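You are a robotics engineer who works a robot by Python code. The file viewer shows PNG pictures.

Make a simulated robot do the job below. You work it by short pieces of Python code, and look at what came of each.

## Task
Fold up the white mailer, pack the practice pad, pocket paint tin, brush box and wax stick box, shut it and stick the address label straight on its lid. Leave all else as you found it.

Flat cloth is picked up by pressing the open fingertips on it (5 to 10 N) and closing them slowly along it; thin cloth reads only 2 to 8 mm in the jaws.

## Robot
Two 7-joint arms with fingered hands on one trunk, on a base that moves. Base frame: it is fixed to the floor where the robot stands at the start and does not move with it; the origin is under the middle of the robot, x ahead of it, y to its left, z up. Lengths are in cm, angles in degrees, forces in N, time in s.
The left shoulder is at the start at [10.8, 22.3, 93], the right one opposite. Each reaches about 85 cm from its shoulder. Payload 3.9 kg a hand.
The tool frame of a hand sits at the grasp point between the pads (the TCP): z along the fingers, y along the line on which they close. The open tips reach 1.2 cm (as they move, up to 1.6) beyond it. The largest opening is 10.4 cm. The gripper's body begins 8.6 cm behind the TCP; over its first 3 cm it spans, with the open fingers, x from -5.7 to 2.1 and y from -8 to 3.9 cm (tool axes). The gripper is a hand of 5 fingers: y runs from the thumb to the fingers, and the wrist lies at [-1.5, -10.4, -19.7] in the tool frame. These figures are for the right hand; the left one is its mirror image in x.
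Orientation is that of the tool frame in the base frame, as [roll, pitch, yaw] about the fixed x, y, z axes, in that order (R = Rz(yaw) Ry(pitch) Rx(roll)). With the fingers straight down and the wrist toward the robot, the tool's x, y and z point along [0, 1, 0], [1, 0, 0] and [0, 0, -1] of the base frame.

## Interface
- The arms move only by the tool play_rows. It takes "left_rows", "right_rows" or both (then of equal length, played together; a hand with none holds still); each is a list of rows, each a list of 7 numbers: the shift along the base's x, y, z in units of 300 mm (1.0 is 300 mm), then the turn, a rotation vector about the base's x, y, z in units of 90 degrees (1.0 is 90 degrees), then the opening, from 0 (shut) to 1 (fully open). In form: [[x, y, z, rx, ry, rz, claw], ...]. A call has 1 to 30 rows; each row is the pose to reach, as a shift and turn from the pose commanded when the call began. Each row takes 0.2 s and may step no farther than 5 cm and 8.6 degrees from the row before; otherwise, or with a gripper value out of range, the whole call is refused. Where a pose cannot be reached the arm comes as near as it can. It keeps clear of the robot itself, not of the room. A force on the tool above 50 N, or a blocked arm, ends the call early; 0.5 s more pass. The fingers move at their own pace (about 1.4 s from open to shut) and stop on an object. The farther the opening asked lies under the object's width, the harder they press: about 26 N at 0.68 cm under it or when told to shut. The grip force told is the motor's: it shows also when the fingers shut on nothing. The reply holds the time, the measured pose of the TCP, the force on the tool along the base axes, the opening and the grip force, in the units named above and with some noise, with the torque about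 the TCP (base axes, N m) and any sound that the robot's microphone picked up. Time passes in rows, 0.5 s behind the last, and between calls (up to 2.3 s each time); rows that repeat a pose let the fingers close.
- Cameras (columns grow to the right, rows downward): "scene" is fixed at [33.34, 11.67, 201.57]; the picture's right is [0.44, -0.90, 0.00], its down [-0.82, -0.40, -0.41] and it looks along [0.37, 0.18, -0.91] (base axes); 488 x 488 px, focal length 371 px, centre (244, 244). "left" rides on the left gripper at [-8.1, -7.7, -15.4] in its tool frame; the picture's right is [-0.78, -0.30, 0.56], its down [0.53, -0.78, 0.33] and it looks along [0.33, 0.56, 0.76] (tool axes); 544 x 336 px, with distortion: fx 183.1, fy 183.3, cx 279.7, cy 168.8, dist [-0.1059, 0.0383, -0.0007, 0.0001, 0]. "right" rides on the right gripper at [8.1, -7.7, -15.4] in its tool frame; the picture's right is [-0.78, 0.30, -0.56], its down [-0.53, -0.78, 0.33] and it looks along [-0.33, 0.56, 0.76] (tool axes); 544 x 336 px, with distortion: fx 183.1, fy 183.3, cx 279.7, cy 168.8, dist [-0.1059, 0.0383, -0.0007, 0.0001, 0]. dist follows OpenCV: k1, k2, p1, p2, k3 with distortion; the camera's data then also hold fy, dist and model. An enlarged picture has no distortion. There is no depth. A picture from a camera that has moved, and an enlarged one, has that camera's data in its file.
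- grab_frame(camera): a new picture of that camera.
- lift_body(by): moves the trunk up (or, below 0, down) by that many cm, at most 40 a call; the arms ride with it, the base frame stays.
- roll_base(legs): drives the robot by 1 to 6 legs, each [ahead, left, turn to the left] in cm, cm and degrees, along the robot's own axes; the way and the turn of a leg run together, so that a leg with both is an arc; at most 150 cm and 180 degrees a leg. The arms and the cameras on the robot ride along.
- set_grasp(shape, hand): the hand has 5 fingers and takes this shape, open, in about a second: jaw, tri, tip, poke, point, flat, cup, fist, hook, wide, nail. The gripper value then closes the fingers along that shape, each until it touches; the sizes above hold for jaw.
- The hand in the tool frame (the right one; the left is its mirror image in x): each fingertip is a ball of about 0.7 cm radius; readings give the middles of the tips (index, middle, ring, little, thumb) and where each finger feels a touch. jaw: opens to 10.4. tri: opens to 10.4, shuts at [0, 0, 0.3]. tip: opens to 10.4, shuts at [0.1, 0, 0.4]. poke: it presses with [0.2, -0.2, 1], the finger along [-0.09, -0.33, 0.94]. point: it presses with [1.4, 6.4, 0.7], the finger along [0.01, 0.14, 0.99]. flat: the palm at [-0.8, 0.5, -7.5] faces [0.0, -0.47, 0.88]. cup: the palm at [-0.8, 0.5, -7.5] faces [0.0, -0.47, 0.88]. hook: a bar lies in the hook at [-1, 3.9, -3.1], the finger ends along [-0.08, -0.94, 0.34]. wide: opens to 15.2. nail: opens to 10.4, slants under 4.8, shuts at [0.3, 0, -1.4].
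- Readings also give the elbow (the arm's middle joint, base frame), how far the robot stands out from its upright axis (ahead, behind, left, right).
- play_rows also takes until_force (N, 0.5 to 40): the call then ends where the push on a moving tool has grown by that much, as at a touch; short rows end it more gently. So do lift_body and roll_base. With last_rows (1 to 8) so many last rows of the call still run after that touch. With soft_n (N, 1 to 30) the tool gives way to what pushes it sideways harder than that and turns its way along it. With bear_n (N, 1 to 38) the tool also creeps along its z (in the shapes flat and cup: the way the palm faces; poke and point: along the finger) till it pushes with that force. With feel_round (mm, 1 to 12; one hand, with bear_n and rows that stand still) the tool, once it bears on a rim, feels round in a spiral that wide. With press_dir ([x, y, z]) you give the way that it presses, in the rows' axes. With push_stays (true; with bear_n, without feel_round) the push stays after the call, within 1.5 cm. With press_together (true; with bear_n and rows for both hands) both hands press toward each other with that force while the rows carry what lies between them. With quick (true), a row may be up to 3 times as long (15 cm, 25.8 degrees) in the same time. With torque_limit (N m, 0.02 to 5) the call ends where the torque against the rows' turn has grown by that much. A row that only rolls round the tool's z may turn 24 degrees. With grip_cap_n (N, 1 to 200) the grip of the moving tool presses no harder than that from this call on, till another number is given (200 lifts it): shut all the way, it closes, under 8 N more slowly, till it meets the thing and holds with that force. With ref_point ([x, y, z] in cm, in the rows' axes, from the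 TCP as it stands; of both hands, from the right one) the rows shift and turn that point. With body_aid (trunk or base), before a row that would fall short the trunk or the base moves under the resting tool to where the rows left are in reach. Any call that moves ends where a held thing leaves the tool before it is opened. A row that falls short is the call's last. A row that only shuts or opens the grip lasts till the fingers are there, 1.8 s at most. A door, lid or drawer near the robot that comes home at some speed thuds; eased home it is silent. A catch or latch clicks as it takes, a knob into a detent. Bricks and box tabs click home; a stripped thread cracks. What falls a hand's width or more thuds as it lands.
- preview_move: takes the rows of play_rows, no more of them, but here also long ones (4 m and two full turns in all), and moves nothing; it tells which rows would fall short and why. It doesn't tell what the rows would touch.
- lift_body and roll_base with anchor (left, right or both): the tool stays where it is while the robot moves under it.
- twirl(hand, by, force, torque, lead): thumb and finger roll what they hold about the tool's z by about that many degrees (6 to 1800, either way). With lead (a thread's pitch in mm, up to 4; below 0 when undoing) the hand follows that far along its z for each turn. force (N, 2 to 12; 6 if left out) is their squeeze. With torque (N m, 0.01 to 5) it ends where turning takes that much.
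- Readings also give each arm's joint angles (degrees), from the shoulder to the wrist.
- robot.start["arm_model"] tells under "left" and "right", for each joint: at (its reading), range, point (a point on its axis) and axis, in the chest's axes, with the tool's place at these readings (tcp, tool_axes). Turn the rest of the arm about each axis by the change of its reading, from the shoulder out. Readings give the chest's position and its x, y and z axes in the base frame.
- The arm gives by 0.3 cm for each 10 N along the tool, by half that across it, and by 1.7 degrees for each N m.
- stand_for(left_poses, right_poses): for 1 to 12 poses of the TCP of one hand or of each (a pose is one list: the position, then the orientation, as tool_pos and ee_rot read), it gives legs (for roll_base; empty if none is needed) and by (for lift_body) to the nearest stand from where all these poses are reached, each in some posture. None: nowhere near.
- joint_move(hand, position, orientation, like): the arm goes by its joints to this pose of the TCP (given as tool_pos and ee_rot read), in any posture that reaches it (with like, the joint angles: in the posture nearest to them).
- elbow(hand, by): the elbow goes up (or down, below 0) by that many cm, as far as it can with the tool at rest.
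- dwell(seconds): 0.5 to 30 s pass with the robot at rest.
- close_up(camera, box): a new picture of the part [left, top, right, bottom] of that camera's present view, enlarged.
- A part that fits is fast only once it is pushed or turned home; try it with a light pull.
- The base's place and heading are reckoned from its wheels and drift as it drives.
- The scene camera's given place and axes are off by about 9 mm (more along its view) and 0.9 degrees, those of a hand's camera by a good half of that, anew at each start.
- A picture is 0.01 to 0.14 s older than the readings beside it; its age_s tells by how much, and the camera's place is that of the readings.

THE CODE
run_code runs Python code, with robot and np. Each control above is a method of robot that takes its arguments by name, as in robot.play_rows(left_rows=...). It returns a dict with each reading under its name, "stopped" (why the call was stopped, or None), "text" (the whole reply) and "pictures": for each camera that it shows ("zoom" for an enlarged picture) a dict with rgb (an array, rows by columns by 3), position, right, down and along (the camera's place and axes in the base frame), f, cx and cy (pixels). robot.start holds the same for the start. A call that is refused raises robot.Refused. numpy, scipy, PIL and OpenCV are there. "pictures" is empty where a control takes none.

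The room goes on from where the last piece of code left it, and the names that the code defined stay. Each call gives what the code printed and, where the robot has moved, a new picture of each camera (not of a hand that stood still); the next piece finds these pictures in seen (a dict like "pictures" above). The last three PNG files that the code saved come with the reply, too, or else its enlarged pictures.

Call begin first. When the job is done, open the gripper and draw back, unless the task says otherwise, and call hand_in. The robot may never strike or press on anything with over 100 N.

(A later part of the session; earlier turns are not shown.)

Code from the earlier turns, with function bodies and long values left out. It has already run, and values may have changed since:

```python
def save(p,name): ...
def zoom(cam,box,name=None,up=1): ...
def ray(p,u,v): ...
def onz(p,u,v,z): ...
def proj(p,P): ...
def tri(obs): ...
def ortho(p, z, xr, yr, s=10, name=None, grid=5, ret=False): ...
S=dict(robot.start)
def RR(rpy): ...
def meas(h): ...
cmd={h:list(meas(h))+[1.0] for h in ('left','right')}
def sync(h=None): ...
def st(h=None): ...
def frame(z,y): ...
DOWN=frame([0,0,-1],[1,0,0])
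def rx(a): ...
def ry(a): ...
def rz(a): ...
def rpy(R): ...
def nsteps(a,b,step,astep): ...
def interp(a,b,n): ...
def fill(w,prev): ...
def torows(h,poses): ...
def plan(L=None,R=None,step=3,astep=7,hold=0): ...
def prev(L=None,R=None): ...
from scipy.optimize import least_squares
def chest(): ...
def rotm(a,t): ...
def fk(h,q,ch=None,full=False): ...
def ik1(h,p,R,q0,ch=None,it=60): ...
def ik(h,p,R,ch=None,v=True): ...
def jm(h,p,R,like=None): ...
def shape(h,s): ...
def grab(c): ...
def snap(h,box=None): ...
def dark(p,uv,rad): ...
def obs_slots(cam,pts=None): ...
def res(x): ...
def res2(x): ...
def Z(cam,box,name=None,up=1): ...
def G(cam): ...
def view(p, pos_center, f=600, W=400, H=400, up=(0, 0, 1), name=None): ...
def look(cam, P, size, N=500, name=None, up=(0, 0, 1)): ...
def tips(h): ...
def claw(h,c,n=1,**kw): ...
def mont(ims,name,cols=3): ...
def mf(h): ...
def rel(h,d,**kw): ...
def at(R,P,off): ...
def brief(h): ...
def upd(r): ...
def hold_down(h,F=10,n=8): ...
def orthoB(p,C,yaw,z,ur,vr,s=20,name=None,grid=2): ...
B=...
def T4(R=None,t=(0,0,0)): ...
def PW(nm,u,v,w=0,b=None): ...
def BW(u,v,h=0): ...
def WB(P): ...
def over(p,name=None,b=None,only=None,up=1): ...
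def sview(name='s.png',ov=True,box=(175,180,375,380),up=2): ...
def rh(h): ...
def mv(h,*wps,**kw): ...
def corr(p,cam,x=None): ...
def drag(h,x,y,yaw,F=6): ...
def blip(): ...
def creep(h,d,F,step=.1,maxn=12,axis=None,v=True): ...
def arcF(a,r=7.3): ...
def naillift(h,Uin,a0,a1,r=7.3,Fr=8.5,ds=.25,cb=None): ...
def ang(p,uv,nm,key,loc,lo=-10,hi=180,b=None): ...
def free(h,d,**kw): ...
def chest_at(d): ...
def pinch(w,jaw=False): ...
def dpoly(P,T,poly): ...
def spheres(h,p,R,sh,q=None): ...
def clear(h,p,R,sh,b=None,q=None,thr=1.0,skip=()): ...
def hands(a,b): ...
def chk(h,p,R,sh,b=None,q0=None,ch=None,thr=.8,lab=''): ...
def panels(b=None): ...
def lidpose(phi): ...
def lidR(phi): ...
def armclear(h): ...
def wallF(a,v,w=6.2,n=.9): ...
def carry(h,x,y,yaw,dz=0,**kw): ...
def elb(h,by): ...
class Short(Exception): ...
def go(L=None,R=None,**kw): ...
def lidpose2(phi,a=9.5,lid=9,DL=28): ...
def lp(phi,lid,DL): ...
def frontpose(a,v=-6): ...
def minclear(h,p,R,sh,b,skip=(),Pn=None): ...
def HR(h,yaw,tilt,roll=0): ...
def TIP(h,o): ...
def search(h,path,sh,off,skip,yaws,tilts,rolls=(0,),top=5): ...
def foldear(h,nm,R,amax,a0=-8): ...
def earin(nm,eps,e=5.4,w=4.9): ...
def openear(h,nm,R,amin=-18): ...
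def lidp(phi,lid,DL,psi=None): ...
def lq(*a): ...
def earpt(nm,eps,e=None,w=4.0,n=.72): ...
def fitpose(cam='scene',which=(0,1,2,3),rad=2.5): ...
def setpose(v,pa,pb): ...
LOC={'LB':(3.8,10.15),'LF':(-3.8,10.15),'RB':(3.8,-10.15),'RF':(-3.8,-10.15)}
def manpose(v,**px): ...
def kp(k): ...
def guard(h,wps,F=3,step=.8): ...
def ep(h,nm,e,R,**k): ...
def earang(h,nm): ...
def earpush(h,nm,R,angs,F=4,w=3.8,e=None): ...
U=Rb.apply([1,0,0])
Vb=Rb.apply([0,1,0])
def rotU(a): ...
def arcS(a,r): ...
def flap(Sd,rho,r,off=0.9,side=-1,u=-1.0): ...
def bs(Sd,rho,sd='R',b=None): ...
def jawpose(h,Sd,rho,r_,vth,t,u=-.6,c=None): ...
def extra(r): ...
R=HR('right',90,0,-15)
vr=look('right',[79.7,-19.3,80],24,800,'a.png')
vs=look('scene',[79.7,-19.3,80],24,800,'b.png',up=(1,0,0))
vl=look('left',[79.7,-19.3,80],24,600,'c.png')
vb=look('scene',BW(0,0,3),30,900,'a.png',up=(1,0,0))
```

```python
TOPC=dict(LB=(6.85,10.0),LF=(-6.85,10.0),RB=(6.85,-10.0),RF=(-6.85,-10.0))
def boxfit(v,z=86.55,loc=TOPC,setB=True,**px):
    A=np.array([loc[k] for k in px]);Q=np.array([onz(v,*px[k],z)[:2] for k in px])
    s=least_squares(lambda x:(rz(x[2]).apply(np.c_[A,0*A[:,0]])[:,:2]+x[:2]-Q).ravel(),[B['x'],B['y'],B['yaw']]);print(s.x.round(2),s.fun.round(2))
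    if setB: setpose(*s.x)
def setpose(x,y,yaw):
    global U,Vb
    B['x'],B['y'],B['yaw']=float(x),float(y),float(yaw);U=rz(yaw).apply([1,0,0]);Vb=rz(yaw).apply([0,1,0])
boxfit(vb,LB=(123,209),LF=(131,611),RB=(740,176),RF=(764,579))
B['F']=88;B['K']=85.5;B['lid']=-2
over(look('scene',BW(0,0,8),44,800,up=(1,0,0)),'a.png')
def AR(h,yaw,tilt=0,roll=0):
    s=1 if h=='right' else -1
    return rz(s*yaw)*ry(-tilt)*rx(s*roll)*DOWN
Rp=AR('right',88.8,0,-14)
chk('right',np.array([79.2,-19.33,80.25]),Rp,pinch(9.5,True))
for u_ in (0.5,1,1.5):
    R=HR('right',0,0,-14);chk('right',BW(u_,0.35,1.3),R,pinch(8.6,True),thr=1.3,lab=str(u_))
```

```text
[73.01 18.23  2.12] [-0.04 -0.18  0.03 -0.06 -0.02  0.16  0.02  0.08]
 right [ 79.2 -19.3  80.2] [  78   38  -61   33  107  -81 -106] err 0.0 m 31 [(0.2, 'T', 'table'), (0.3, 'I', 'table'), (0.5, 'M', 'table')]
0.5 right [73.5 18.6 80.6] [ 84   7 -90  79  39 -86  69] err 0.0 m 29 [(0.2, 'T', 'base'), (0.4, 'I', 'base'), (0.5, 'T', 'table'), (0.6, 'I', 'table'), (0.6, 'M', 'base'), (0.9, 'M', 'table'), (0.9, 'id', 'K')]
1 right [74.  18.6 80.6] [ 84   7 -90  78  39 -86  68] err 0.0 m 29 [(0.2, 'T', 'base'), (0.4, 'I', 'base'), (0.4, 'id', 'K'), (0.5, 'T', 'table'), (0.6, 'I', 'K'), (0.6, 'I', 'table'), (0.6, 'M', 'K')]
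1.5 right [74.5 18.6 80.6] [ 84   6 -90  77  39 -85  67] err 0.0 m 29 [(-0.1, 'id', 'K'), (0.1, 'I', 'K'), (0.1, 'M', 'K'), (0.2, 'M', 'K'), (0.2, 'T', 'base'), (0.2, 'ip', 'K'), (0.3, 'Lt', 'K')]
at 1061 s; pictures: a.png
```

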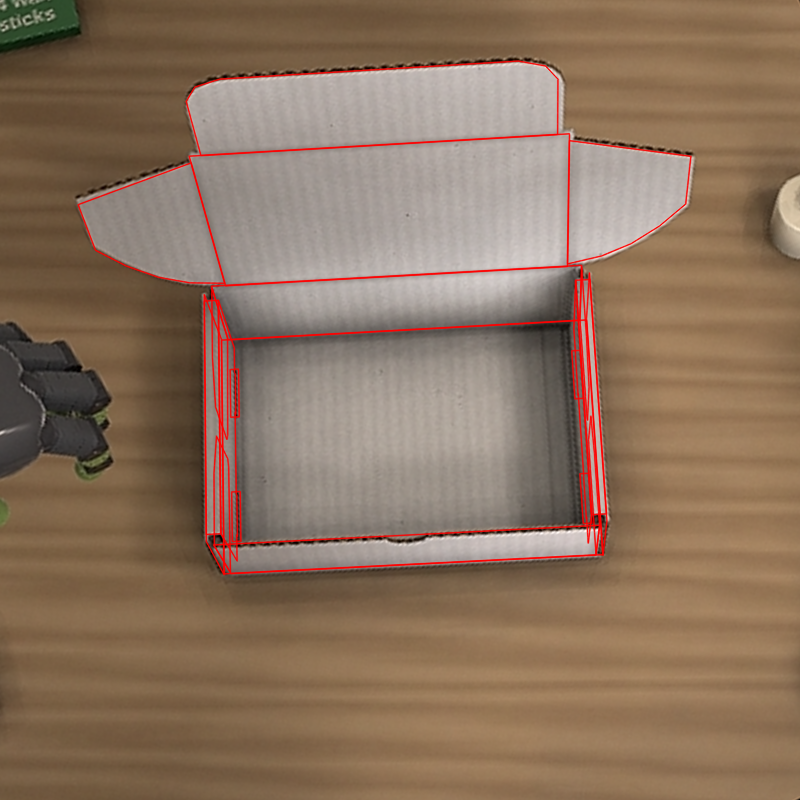

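```python
r=upd(robot.lift_body(by=-12,anchor='both'));print(r['stopped'],S['chest position'],S['chest axes'],S['trunk travel left (down, up)']);sync();st();print(S['left_elbow'],S['right_elbow'])
shape('right','tri');claw('right',0.93,3);print(S['right_fingertips'],S['right_width'])
for roll in (0,-4,-8):
    chk('right',np.array([79.2,-19.33,80.25]),AR('right',88.8,0,roll),pinch(9.5))
    chk('right',BW(.5,0.35,1.3),HR('right',0,0,roll),pinch(8.6))
```

```text
None [22.15, 17.6, 96.98] [[0.9535, 0.0011, -0.3013], [-0.001, 1.0, 0.0004], [0.3013, -0.0001, 0.9535]] [-9.7, 29.5]
left p [64.36, 35.31, 100.27] r [169.9, -0.2, 29.6] F [-0.2, 0.0, -0.4] w 3.45 g 0.0 j [132, 62, -78, 108, 119, -71, -7]
right p [74.09, -19.36, 93.05] r [179.5, 14.9, 179.6] F [0.1, -0.1, -1.0] w 10.39 g 0.0 j [112, 60, -64, 70, 116, -96, -75]
[41.02, 68.25, 103.37] [43.39, -32.06, 98.23]
right tri [[0.88, 5.82, 0.21], [-0.89, 5.96, 0.35], [-2.52, -0.66, -5.07], [-3.61, -0.75, -5.47], [0.05, -6.06, 0.15]] 10.36 None
[[0.82, 5.49, 0.36], [-0.92, 5.49, 0.41], [-2.47, -0.74, -5.59], [-3.58, -0.82, -6.12], [0.0, -5.53, 0.39]] 9.7
 right [ 79.2 -19.3  80.2] [107  44 -76  42 117 -98 -86] err 0.0 m 17 [(0.2, 'T', 'table'), (0.3, 'I', 'table')]
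 right [73.5 18.6 80.6] [116  18 -92 101  61 -84  83] err 0.0 m 31 [(0.2, 'T', 'base'), (0.3, 'I', 'base'), (0.5, 'T', 'table'), (0.6, 'I', 'table')]
 right [ 79.2 -19.3  80.2] [105  48 -73  49 116 -94 -86] err 0.0 m 21 [(0.2, 'T', 'table'), (0.3, 'I', 'table')]
 right [73.5 18.6 80.6] [118  16 -94  99  63 -85  82] err 0.0 m 30 [(0.2, 'T', 'base'), (0.3, 'I', 'base'), (0.5, 'T', 'table'), (0.6, 'I', 'table')]
 right [ 79.2 -19.3  80.2] [102  51 -70  55 114 -91 -85] err 0.0 m 24 [(0.2, 'T', 'table'), (0.3, 'I', 'table')]
 right [73.5 18.6 80.6] [120  13 -97  97  64 -87  81] err 0.0 m 28 [(0.2, 'T', 'base'), (0.3, 'I', 'base'), (0.5, 'T', 'table'), (0.6, 'I', 'table')]
at 1065 s; pictures: scene, right
```

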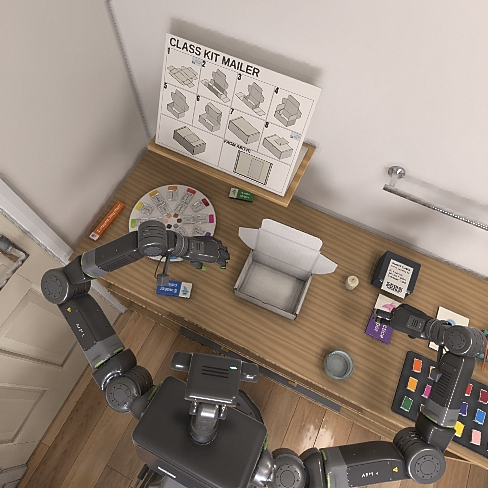

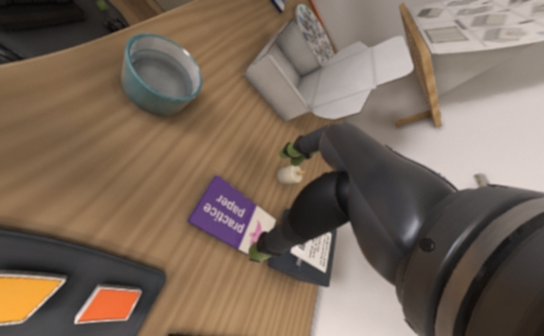

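```python
Rp=AR('right',88.8,0,-2)
mv('right',(np.array([77.5,-19.33,91.]),Rp),(np.array([78.0,-19.33,84.]),Rp),(np.array([78.9,-19.33,81.6]),Rp),hold=1,v=False);st('right')
f=creep('right',[0,0,-1],1.5,step=.25,maxn=8);print(cmd['right'][0])
v=look('right',[79.,-19.3,80],18,700,'a.png')
v=look('left',[80.,-19.3,82],22,700,'b.png')
```

```text
right p [78.7, -19.29, 81.52] r [-180.0, 2.0, 179.0] F [0.5, -0.3, -0.7] w 9.7 g 0.1 j [105, 47, -70, 48, 114, -98, -84]
right tcp [ 79.03 -19.34  80.12] idx [ 78.32 -13.83  79.77] thb [ 78.92 -25.05  79.79] F [ 1.07 -0.52  4.04] touch [None, [-0.52, 5.82, 1.16], None, None, None]
[ 78.9  -19.33  80.1 ]
at 1072 s; pictures: scene, right, a.png, b.png
```

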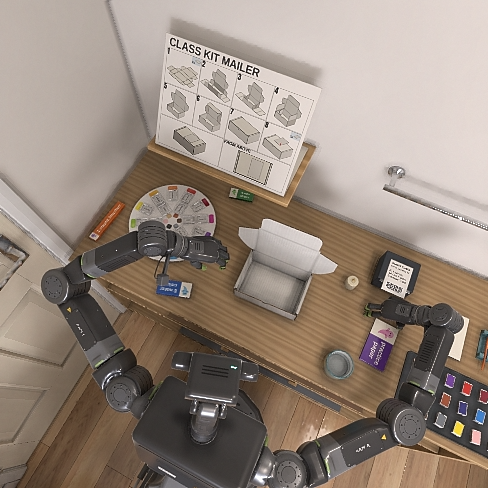

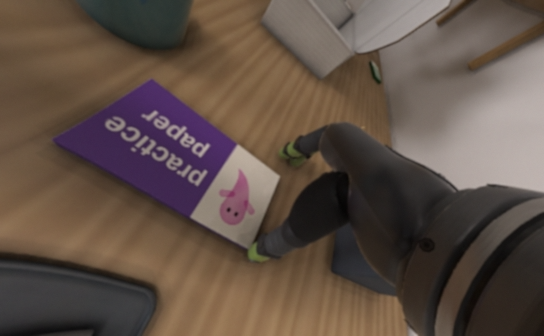

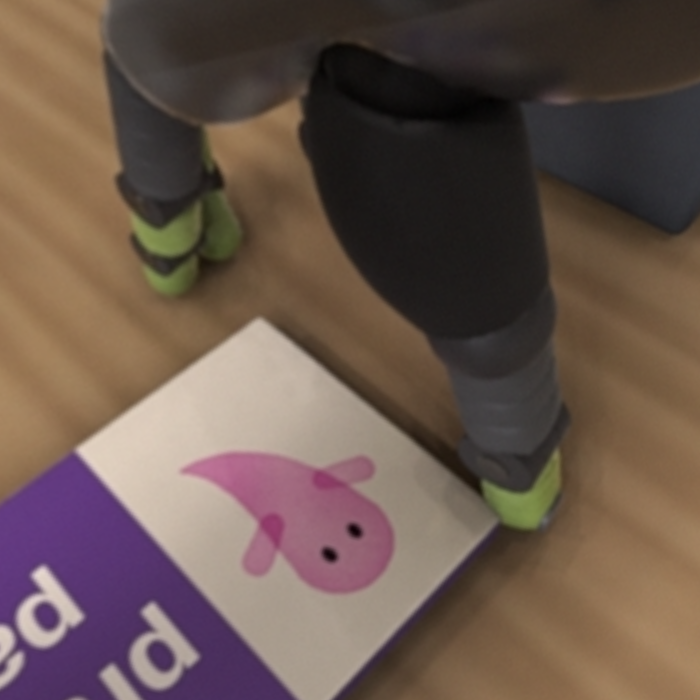

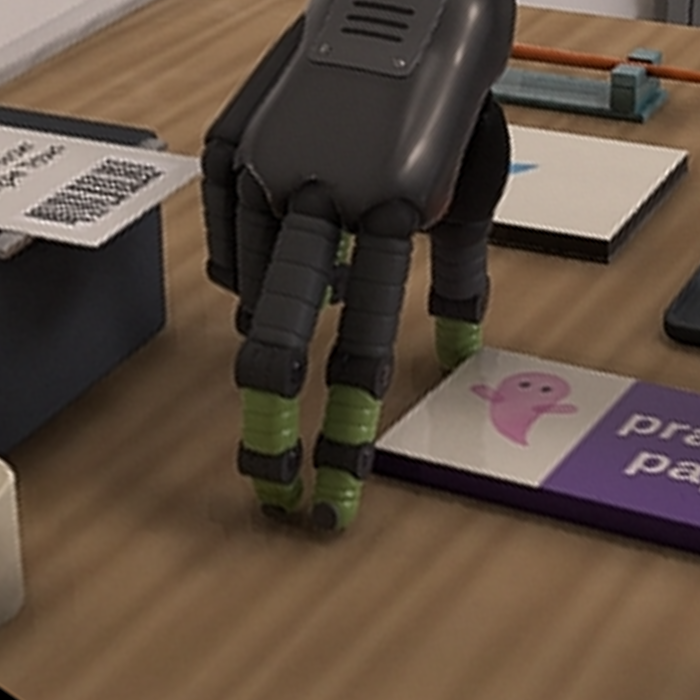

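```python
mv('right',(np.array([78.5,-19.33,83.]),Rp),(np.array([73,-19.33,90.]),Rp),hold=2,v=False);st('right')
vr=look('right',[71,-19.3,80],24,800,'a.png')
vs=look('scene',[71,-17,80],34,800,'b.png',up=(1,0,0))
vl=look('left',[71,-19.3,80],24,600,'c.png')
```

```text
right p [73.02, -19.44, 89.76] r [-179.6, 2.0, 178.9] F [-0.3, -0.4, -0.1] w 9.55 g 0.1 j [111, 56, -66, 64, 117, -104, -71]
at 1073 s; pictures: scene, right, a.png, b.png, c.png
```

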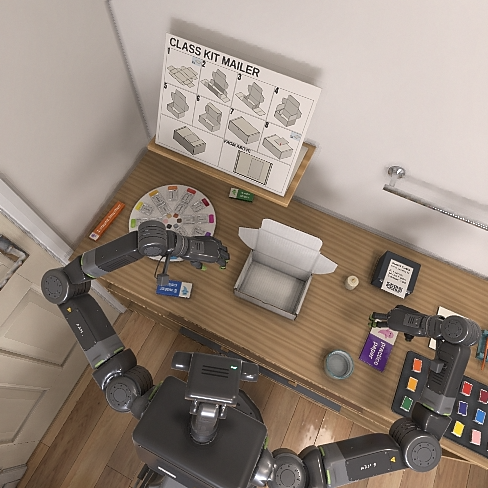

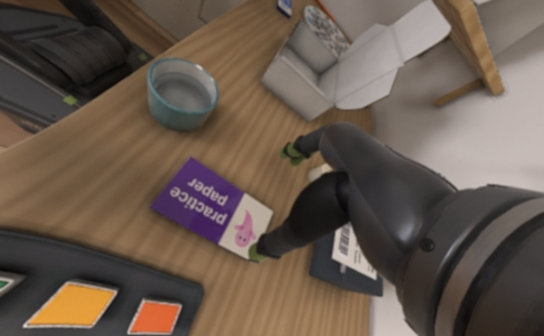

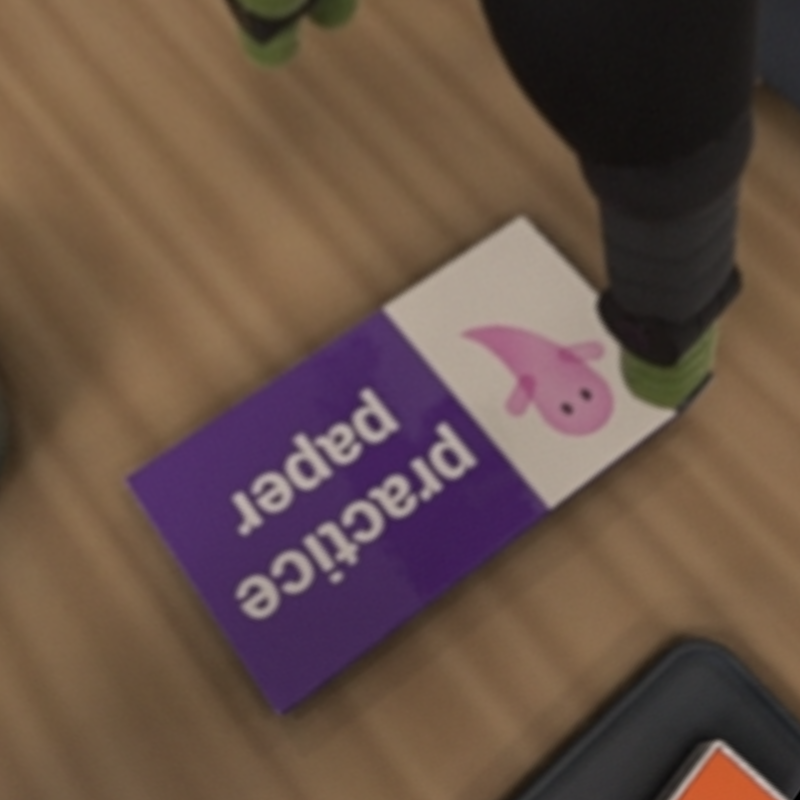

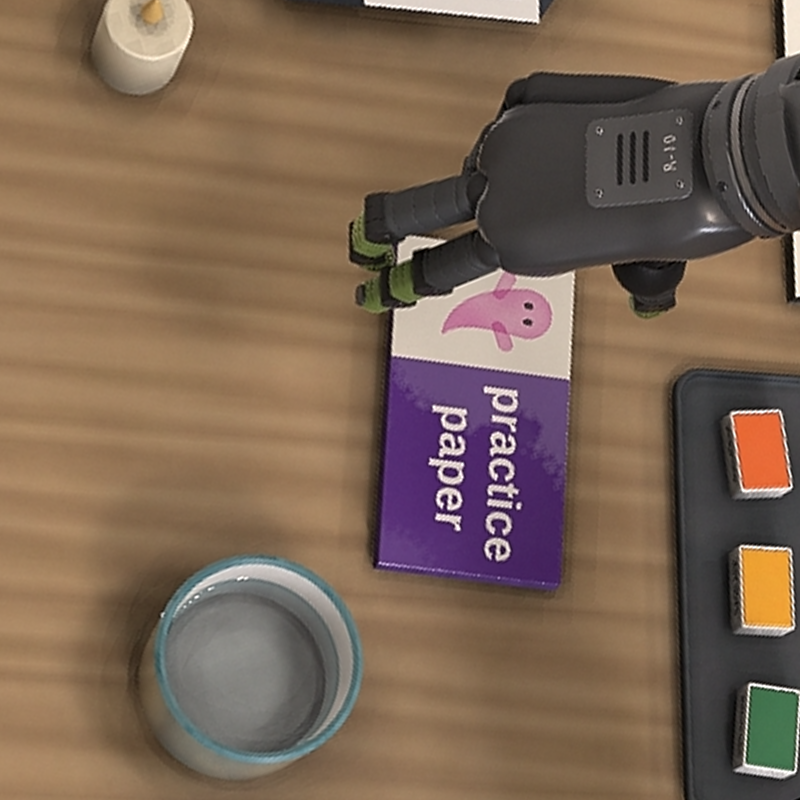

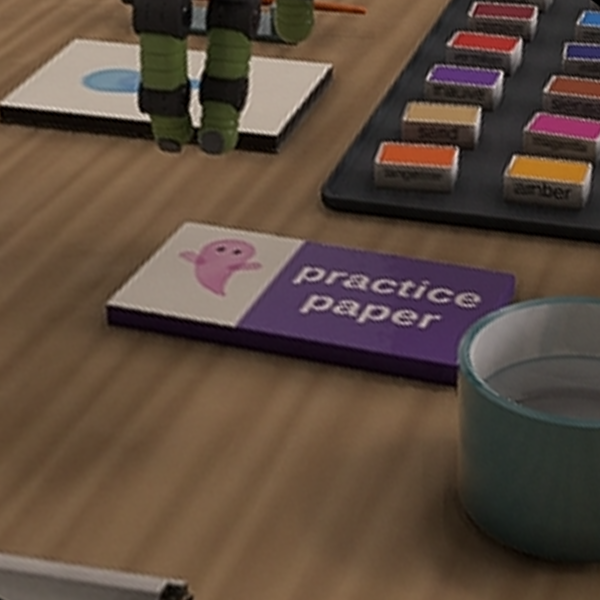

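```python
C=[onz(vr,*k,80.0) for k in((127,481),(279,713),(521,215))];print(np.round(C,2),[onz(vs,*k,80.0).round(2) for k in((379,564),(561,583),(400,237))])
cen=(C[1]+C[2])/2;d=C[2]-C[0];yaw=np.degrees(np.arctan2(d[1],d[0]));print(cen,yaw)
Rp=AR('right',90+yaw,0,-1.5)
g=np.array([cen[0]-0.05,cen[1]+0.1,0])
chk('right',g+[0,0,80.2],Rp,pinch(9.7))
mv('right',(g+[0,0,86],Rp),(g+[0,0,81.8],Rp),hold=1,v=False);st('right')
v=look('right',g+[0,0,80],22,700,'a.png')
```

```text
[[ 63.35 -16.09  80.  ]
 [ 62.81 -23.99  80.  ]
 [ 78.28 -16.89  80.  ]] [array([ 63.79, -16.1 ,  80.  ]), array([ 63.4, -24. ,  80. ]), array([ 78.35, -17.  ,  80.  ])]
[ 70.54 -20.44  80.  ] -3.0680293168601045
 right [ 70.5 -20.3  80.2] [ 99  65 -70  76 119 -90 -74] err 0.0 m 25 [(0.1, 'T', 'table'), (0.2, 'I', 'table')]
right p [70.25, -20.37, 81.46] r [179.9, 1.4, 177.2] F [0.0, -0.7, -1.0] w 9.55 g 0.1 j [100, 65, -68, 75, 119, -92, -74]
at 1075 s; pictures: scene, right, a.png
```

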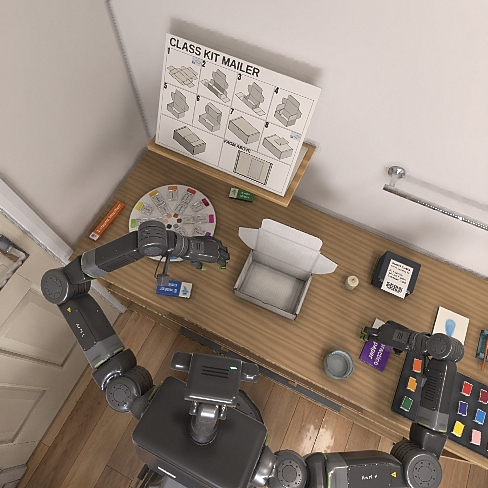

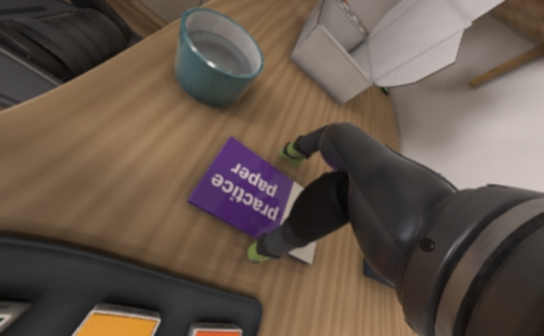

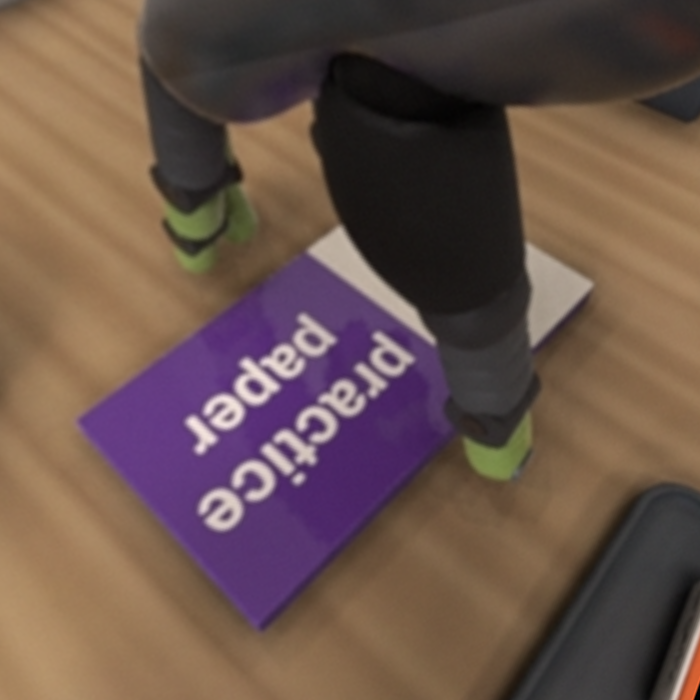

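```python
f=creep('right',[0,0,-1],1.0,step=.2,maxn=10);print(cmd['right'][0])
rel('right',[0,0,.05],v=False)
r=claw('right',0.62,6,grip_cap_n=12);brief('right');print(S['right_width'],S['right_gripper_force'],S['right_fingertips'],extra(r))
r=rel('right',[0,0,3],step=.8,hold=3,v=False);brief('right');print(S['right_width'],S['right_gripper_force'],extra(r))
v=look('right',g+[0,0,83],22,700,'a.png')
v=look('left',g+[0,0,83],22,700,'b.png')
```

```text
right tcp [ 70.3  -20.35  80.01] idx [ 69.76 -14.83  79.66] thb [ 70.01 -26.05  79.69] F [ 0.22 -0.57  1.58] touch [None, [-0.47, 5.81, 1.15], None, None, None]
[ 70.49 -20.34  80.2 ]
right tcp [ 70.45 -20.4   80.27] idx [ 69.79 -15.76  79.87] thb [ 70.25 -24.74  79.84] F [-0.26  0.    2.02] touch [[0.96, 4.16, 0.45], [-0.77, 4.34, 0.61], None, None, [0.08, -3.92, 0.43]]
8.02 11.8 [[0.89, 4.6, 0.38], [-0.81, 4.63, 0.35], [-2.4, -0.73, -6.32], [-3.62, -0.83, -6.89], [0.01, -4.35, 0.42]] []
right tcp [ 70.44 -20.53  83.22] idx [ 69.78 -15.89  82.82] thb [ 70.24 -24.87  82.79] F [-0.07 -0.12 -0.83] touch [[0.97, 4.12, 0.45], [-0.78, 4.16, 0.39], None, None, [0.03, -3.89, 0.36]]
8.02 12.0 []
at 1084 s; pictures: scene, right, a.png, b.png
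```

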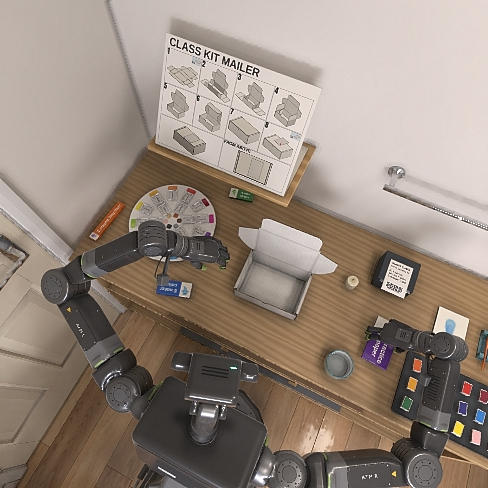

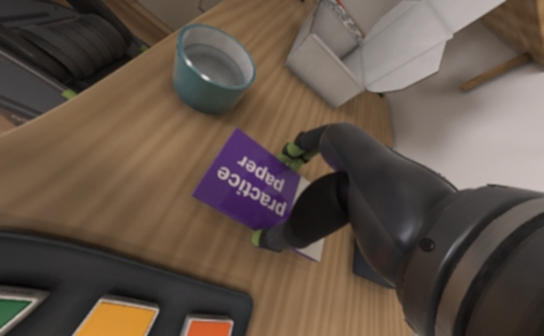

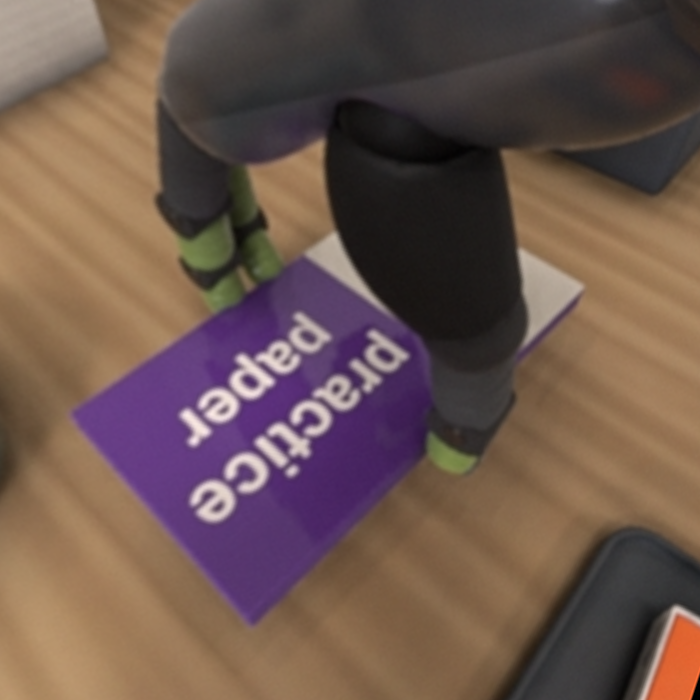

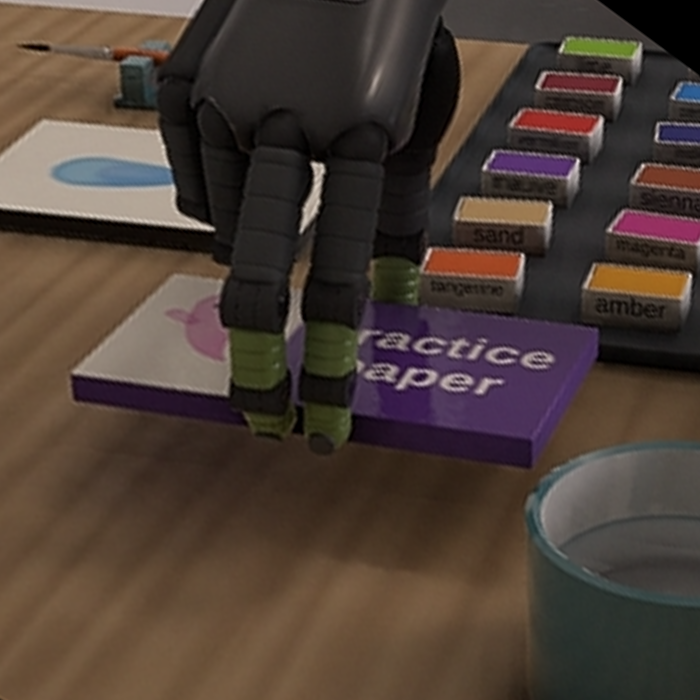

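```python
mv('left',(np.array([63,50,96.]),AR('left',20,5)),v=False);st('left')
Rq=HR('right',0,0,-1.5)
mv('right',(g+[0,0,92],Rp),step=2,v=False)
mv('right',(np.array([69,-3,92.]),AR('right',45,0,-1.5)),(BW(0.2,0,11.5),Rq),step=2.5,astep=6,hold=2,v=False);st('right');brief('right');print(S['right_elbow'])
vr=look('right',BW(0,0,6),30,700,'a.png')
vs=look('scene',BW(0,0,8),34,700,'b.png',up=(1,0,0))
vl=look('left',BW(0,0,8),30,700,'c.png')
```

```text
left p [62.9, 50.2, 96.04] r [175.2, 0.2, 70.1] F [0.3, 0.2, -0.2] w 3.45 g 0.1 j [133, 81, -79, 118, 97, -80, 20]
right p [73.0, 18.03, 90.78] r [-179.8, 1.4, 92.2] F [0.1, 0.5, -0.3] w 7.94 g 11.9 j [125, 18, -84, 97, 72, -92, 75]
right tcp [73.   18.03 90.78] idx [77.54 18.95 90.34] thb [68.6  17.76 90.43] F [ 0.12  0.23 -0.74] touch [[0.81, 4.08, 0.4], [-0.85, 4.06, 0.4], None, None, [-0.07, -3.89, 0.36]]
[55.9, -12.67, 105.31]
at 1092 s; pictures: scene, right, left, a.png, b.png, c.png
```

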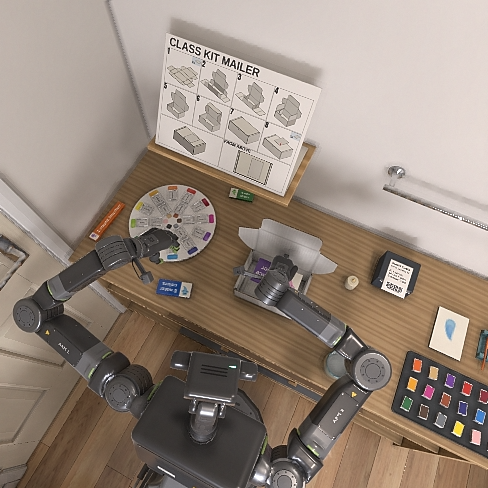

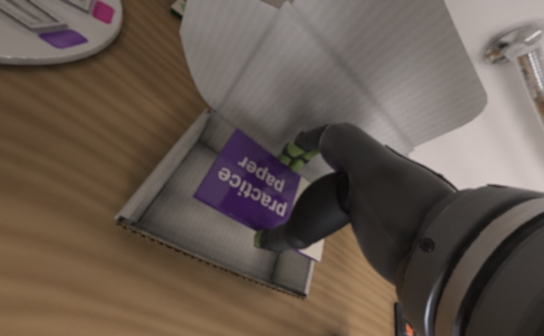

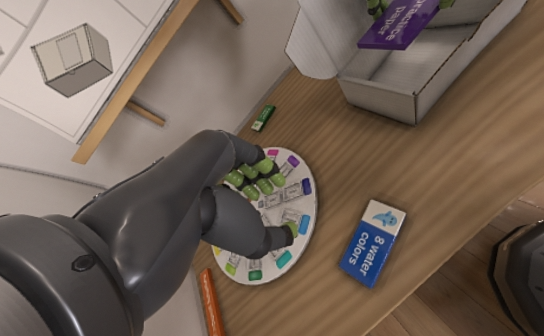

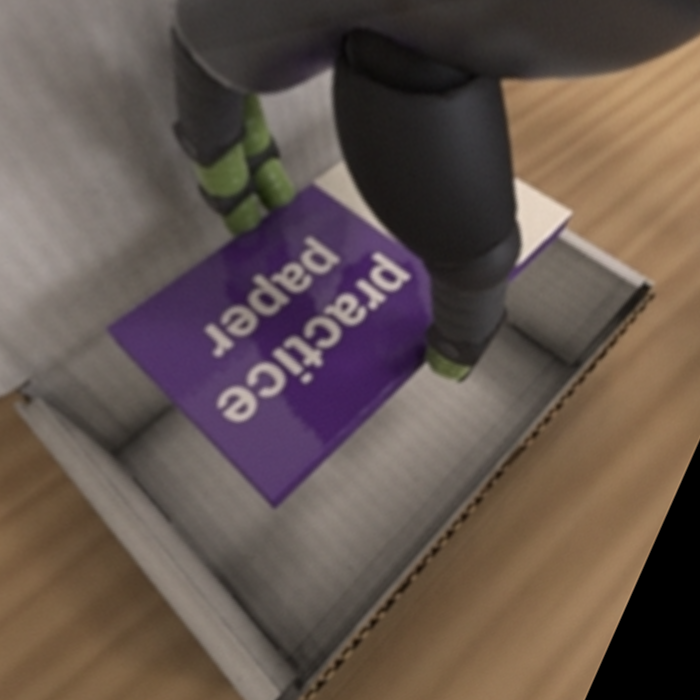

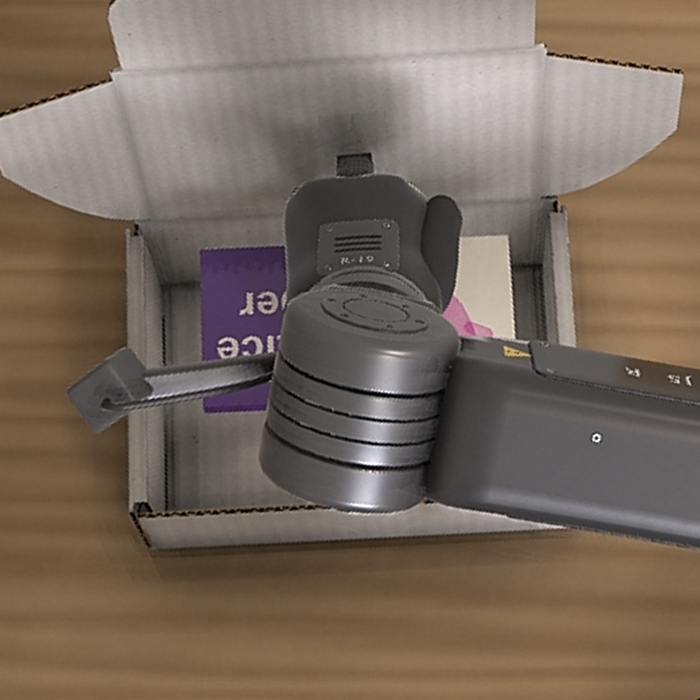

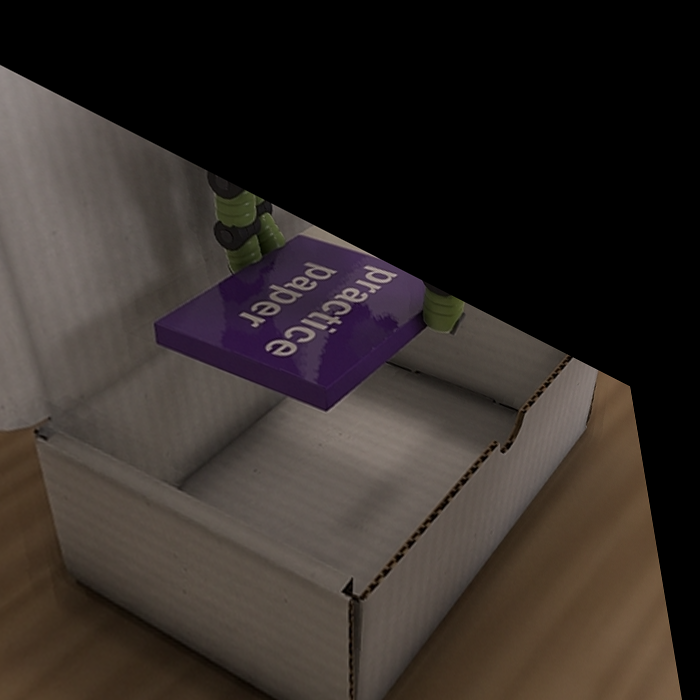

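```python
ok=guard('right',[(BW(0.6,0.2,6),Rq),(BW(0.7,0.2,1.9),Rq)],F=2.5,step=1.2)
if ok:
    f=creep('right',[0,0,-1],1.0,step=.2,maxn=6)
    rel('right',[0,0,.1],v=False)
    r=claw('right',0.85,3);brief('right');print(extra(r))
    rel('right',[0,0,13],step=1.5,v=False)
    mv('right',(BW(-6,-16,16),HR('right',40,5)),v=False)
vs=look('scene',BW(0,0,4),34,700,'b.png',up=(1,0,0))
vl=look('left',[58,47,80],22,800,'c.png')
vs2=look('scene',[58,47,80],22,800,'a.png',up=(1,0,0))
```

```text
right tcp [73.72 18.32 81.01] idx [78.26 19.24 80.57] thb [69.37 18.16 80.65] F [-0.7 -1.  -1.5] touch [[0.82, 4.11, 0.4], [-0.77, 4.14, 0.33], None, None, [0.02, -3.84, 0.44]]
right tcp [73.81 18.27 80.59] idx [78.35 19.19 80.17] thb [69.46 18.12 80.21] F [ 0.21 -0.6   3.56] touch [[0.78, 4.14, 0.35], [-0.64, 4.28, 0.72], None, None, [-0.04, -3.95, 0.38]]
right tcp [73.6  18.35 80.49] idx [78.5  19.28 80.06] thb [68.62 18.12 80.2 ] F [-1.33  0.01  2.55] touch [None, [-0.49, 5.28, 1.23], None, None, None]
[]
at 1105 s; pictures: scene, right, b.png, c.png, a.png
```

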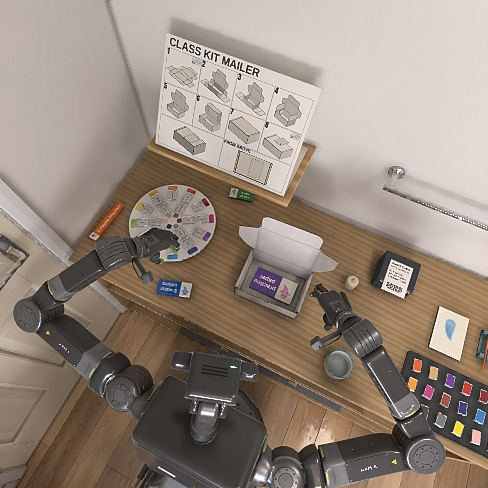

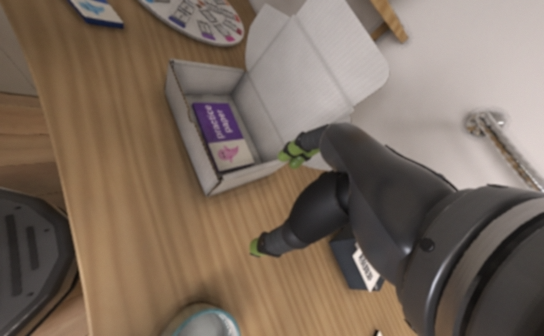

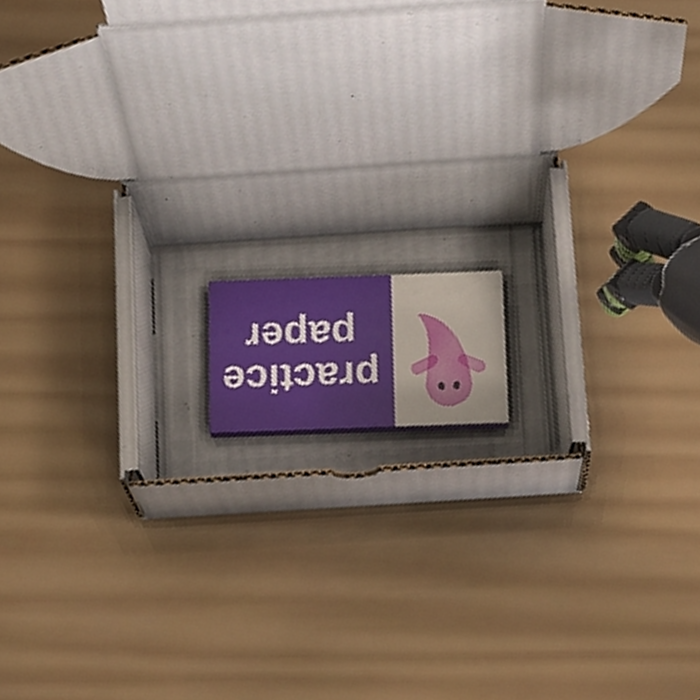

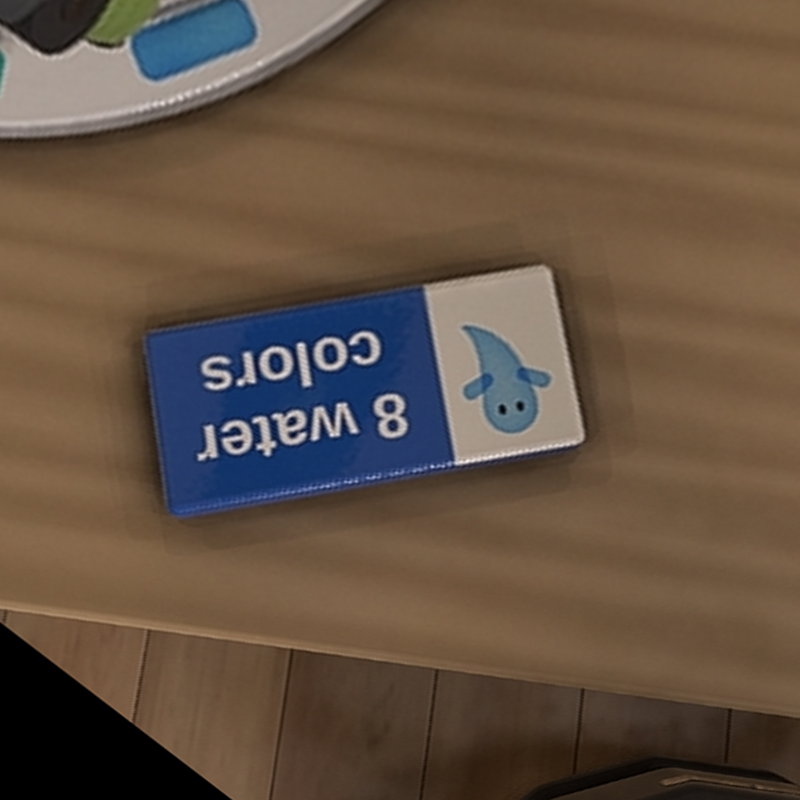

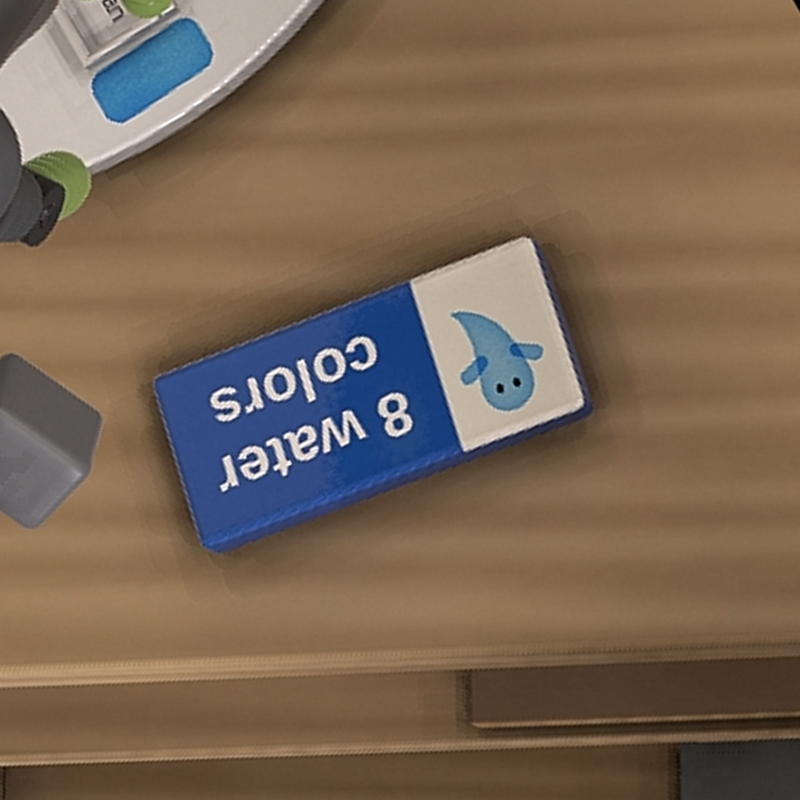

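```python
C=[]
for a,b_ in (((145,331),(153,378)),((551,263),(532,236)),((586,441),(586,407)),((170,510),(204,545))):
    P,e=tri([(vl,*a),(vs2,*b_)]);print(P.round(2),e,onz(vl,*a,80.5).round(2),onz(vs2,*b_,80.5).round(2));C.append(onz(vl,*a,80.5))
C=np.array(C);cen=C.mean(0);d=(C[0]+C[1]-C[2]-C[3])/2;yaw=np.degrees(np.arctan2(d[1],d[0]));print(cen,yaw,np.linalg.norm(d),np.linalg.norm(C[0]-C[1]))
shape('left','tri')
Rt=AR('left',-yaw,0,0)
chk('left',np.r_[cen[:2],80.3],Rt,pinch(7));chk('left',np.r_[cen[:2],92],Rt,pinch(7));chk('left',BW(-.6,0,2.3),HR('left',0,0),pinch(6));chk('left',BW(-.6,0,12),HR('left',0,0),pinch(6))
print(S['chest position'])
```

```text
[59.22 54.54 79.03] [0.01, 0.01] [58.92 54.15 80.5 ] [58.91 54.02 80.5 ]
[62.44 43.27 79.86] [0.03, 0.03] [62.26 43.34 80.5 ] [62.26 43.09 80.5 ]
[57.56 41.78 79.8 ] [0.0, 0.0] [57.44 41.89 80.5 ] [57.43 41.61 80.5 ]
[54.27 52.85 79.5 ] [0.05, 0.05] [54.18 52.67 80.5 ] [54.13 52.48 80.5 ]
[58.2  48.01 80.5 ] 17.039975516390562 4.99838153957166 11.314972246834756
left tri [[-0.9, 5.84, 0.35], [0.91, 5.84, 0.38], [2.42, -0.64, -5.15], [3.64, -0.91, -5.81], [-0.05, -5.83, 0.18]] 10.16 None
 left [58.2 48.  80.3] [115  82 -86 144  63 -88  78] err 0.0 m 0 [(0.2, 'T', 'table'), (0.3, 'I', 'table')]
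 left [58.2 48.  92. ] [ 135   76  -81  135   84 -101   72] err 0.0 m 9 []
 left [72.4 18.2 81.6] [122  20 -96 104  66 -83  89] err 0.0 m 32 [(0.7, 'tm', 'F')]
 left [72.4 18.2 91.3] [133  19 -93  98  78 -86  82] err 0.0 m 29 []
[22.11, 17.74, 96.78]
at 1106 s; pictures: scene, left
```

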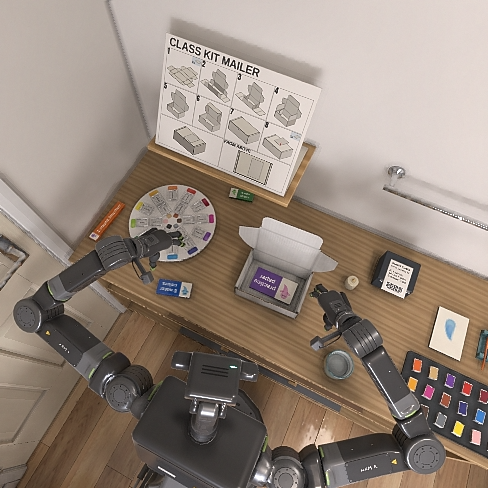

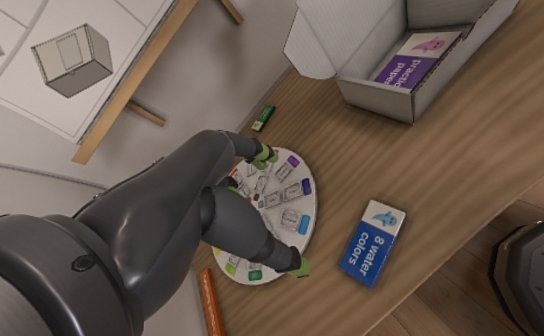

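```python
r=upd(robot.lift_body(by=11,anchor='both'));print(r['stopped'],S['chest position']);sync()
g=np.array([58.2,47.97,0]);Rt=AR('left',-17,0,0)
chk('left',g+[0,0,80.3],Rt,pinch(7))
mv('left',(g+[0,0,90],Rt,0.68),(g+[0,0,82.3],Rt,0.68),hold=2,v=False);st('left')
v=look('left',g+[0,0,80],20,700,'a.png')
```

```text
None [16.79, 17.66, 109.11]
 left [58.2 48.  80.3] [ 83  74 -94 132  38 -73  85] err 0.0 m 12 [(0.2, 'T', 'table'), (0.3, 'I', 'table')]
left p [58.13, 47.81, 82.51] r [179.8, -0.3, 106.9] F [-0.1, -0.3, -1.4] w 7.09 g 0.0 j [104, 74, -111, 134, 43, -74, 87]
at 1112 s; pictures: scene, left, a.png
```

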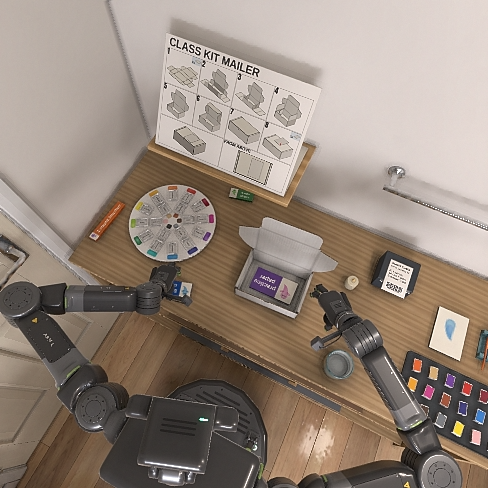

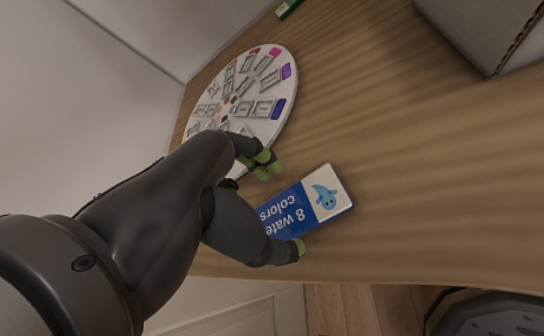

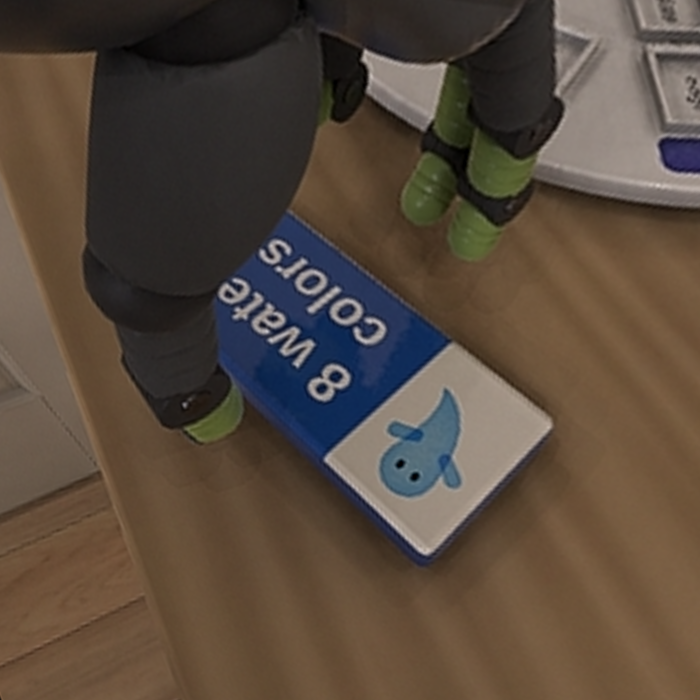

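```python
print(tri([(v,553,424),(vs2,532,236),(vl,551,263)]),tri([(v,427,555),(vs2,586,407),(vl,586,441)]))
ok=guard('left',[(g+[0,0,80.35],Rt)],F=2.5,step=.5)
v=look('left',g+[0,0,80],20,500,'b.png')
r=claw('left',0.3,6,grip_cap_n=12);brief('left');print(S['left_width'],S['left_gripper_force'],extra(r))
r=rel('left',[0,0,3],step=.8,hold=3,v=False);brief('left');print(S['left_width'],S['left_gripper_force'],extra(r))
v=look('left',g+[0,0,83],20,600,'a.png')
```

```text
(array([62.4 , 43.37, 79.63]), [0.26, 0.09, 0.18]) (array([57.43, 41.84, 79.89]), [0.24, 0.14, 0.11])
left tcp [58.15 47.86 80.62] idx [62.58 48.25 80.26] thb [54.06 46.43 80.28] F [0.4 0.1 0.7] touch None
left tcp [58.14 47.87 80.62] idx [61.29 47.89 80.18] thb [55.03 47.   80.34] F [0.03 0.05 0.05] touch [[-0.88, 2.48, 0.48], [0.88, 2.54, 0.32], None, None, [0.09, -2.75, 0.33]]
4.64 11.8 []
left tcp [58.21 47.84 83.5 ] idx [61.36 47.86 83.06] thb [55.1  46.97 83.22] F [-0.23 -0.16 -1.09] touch [[-0.88, 2.53, 0.31], [0.87, 2.51, 0.48], None, None, [0.02, -2.73, 0.26]]
4.63 11.8 []
at 1117 s; pictures: scene, left, b.png, a.png
```

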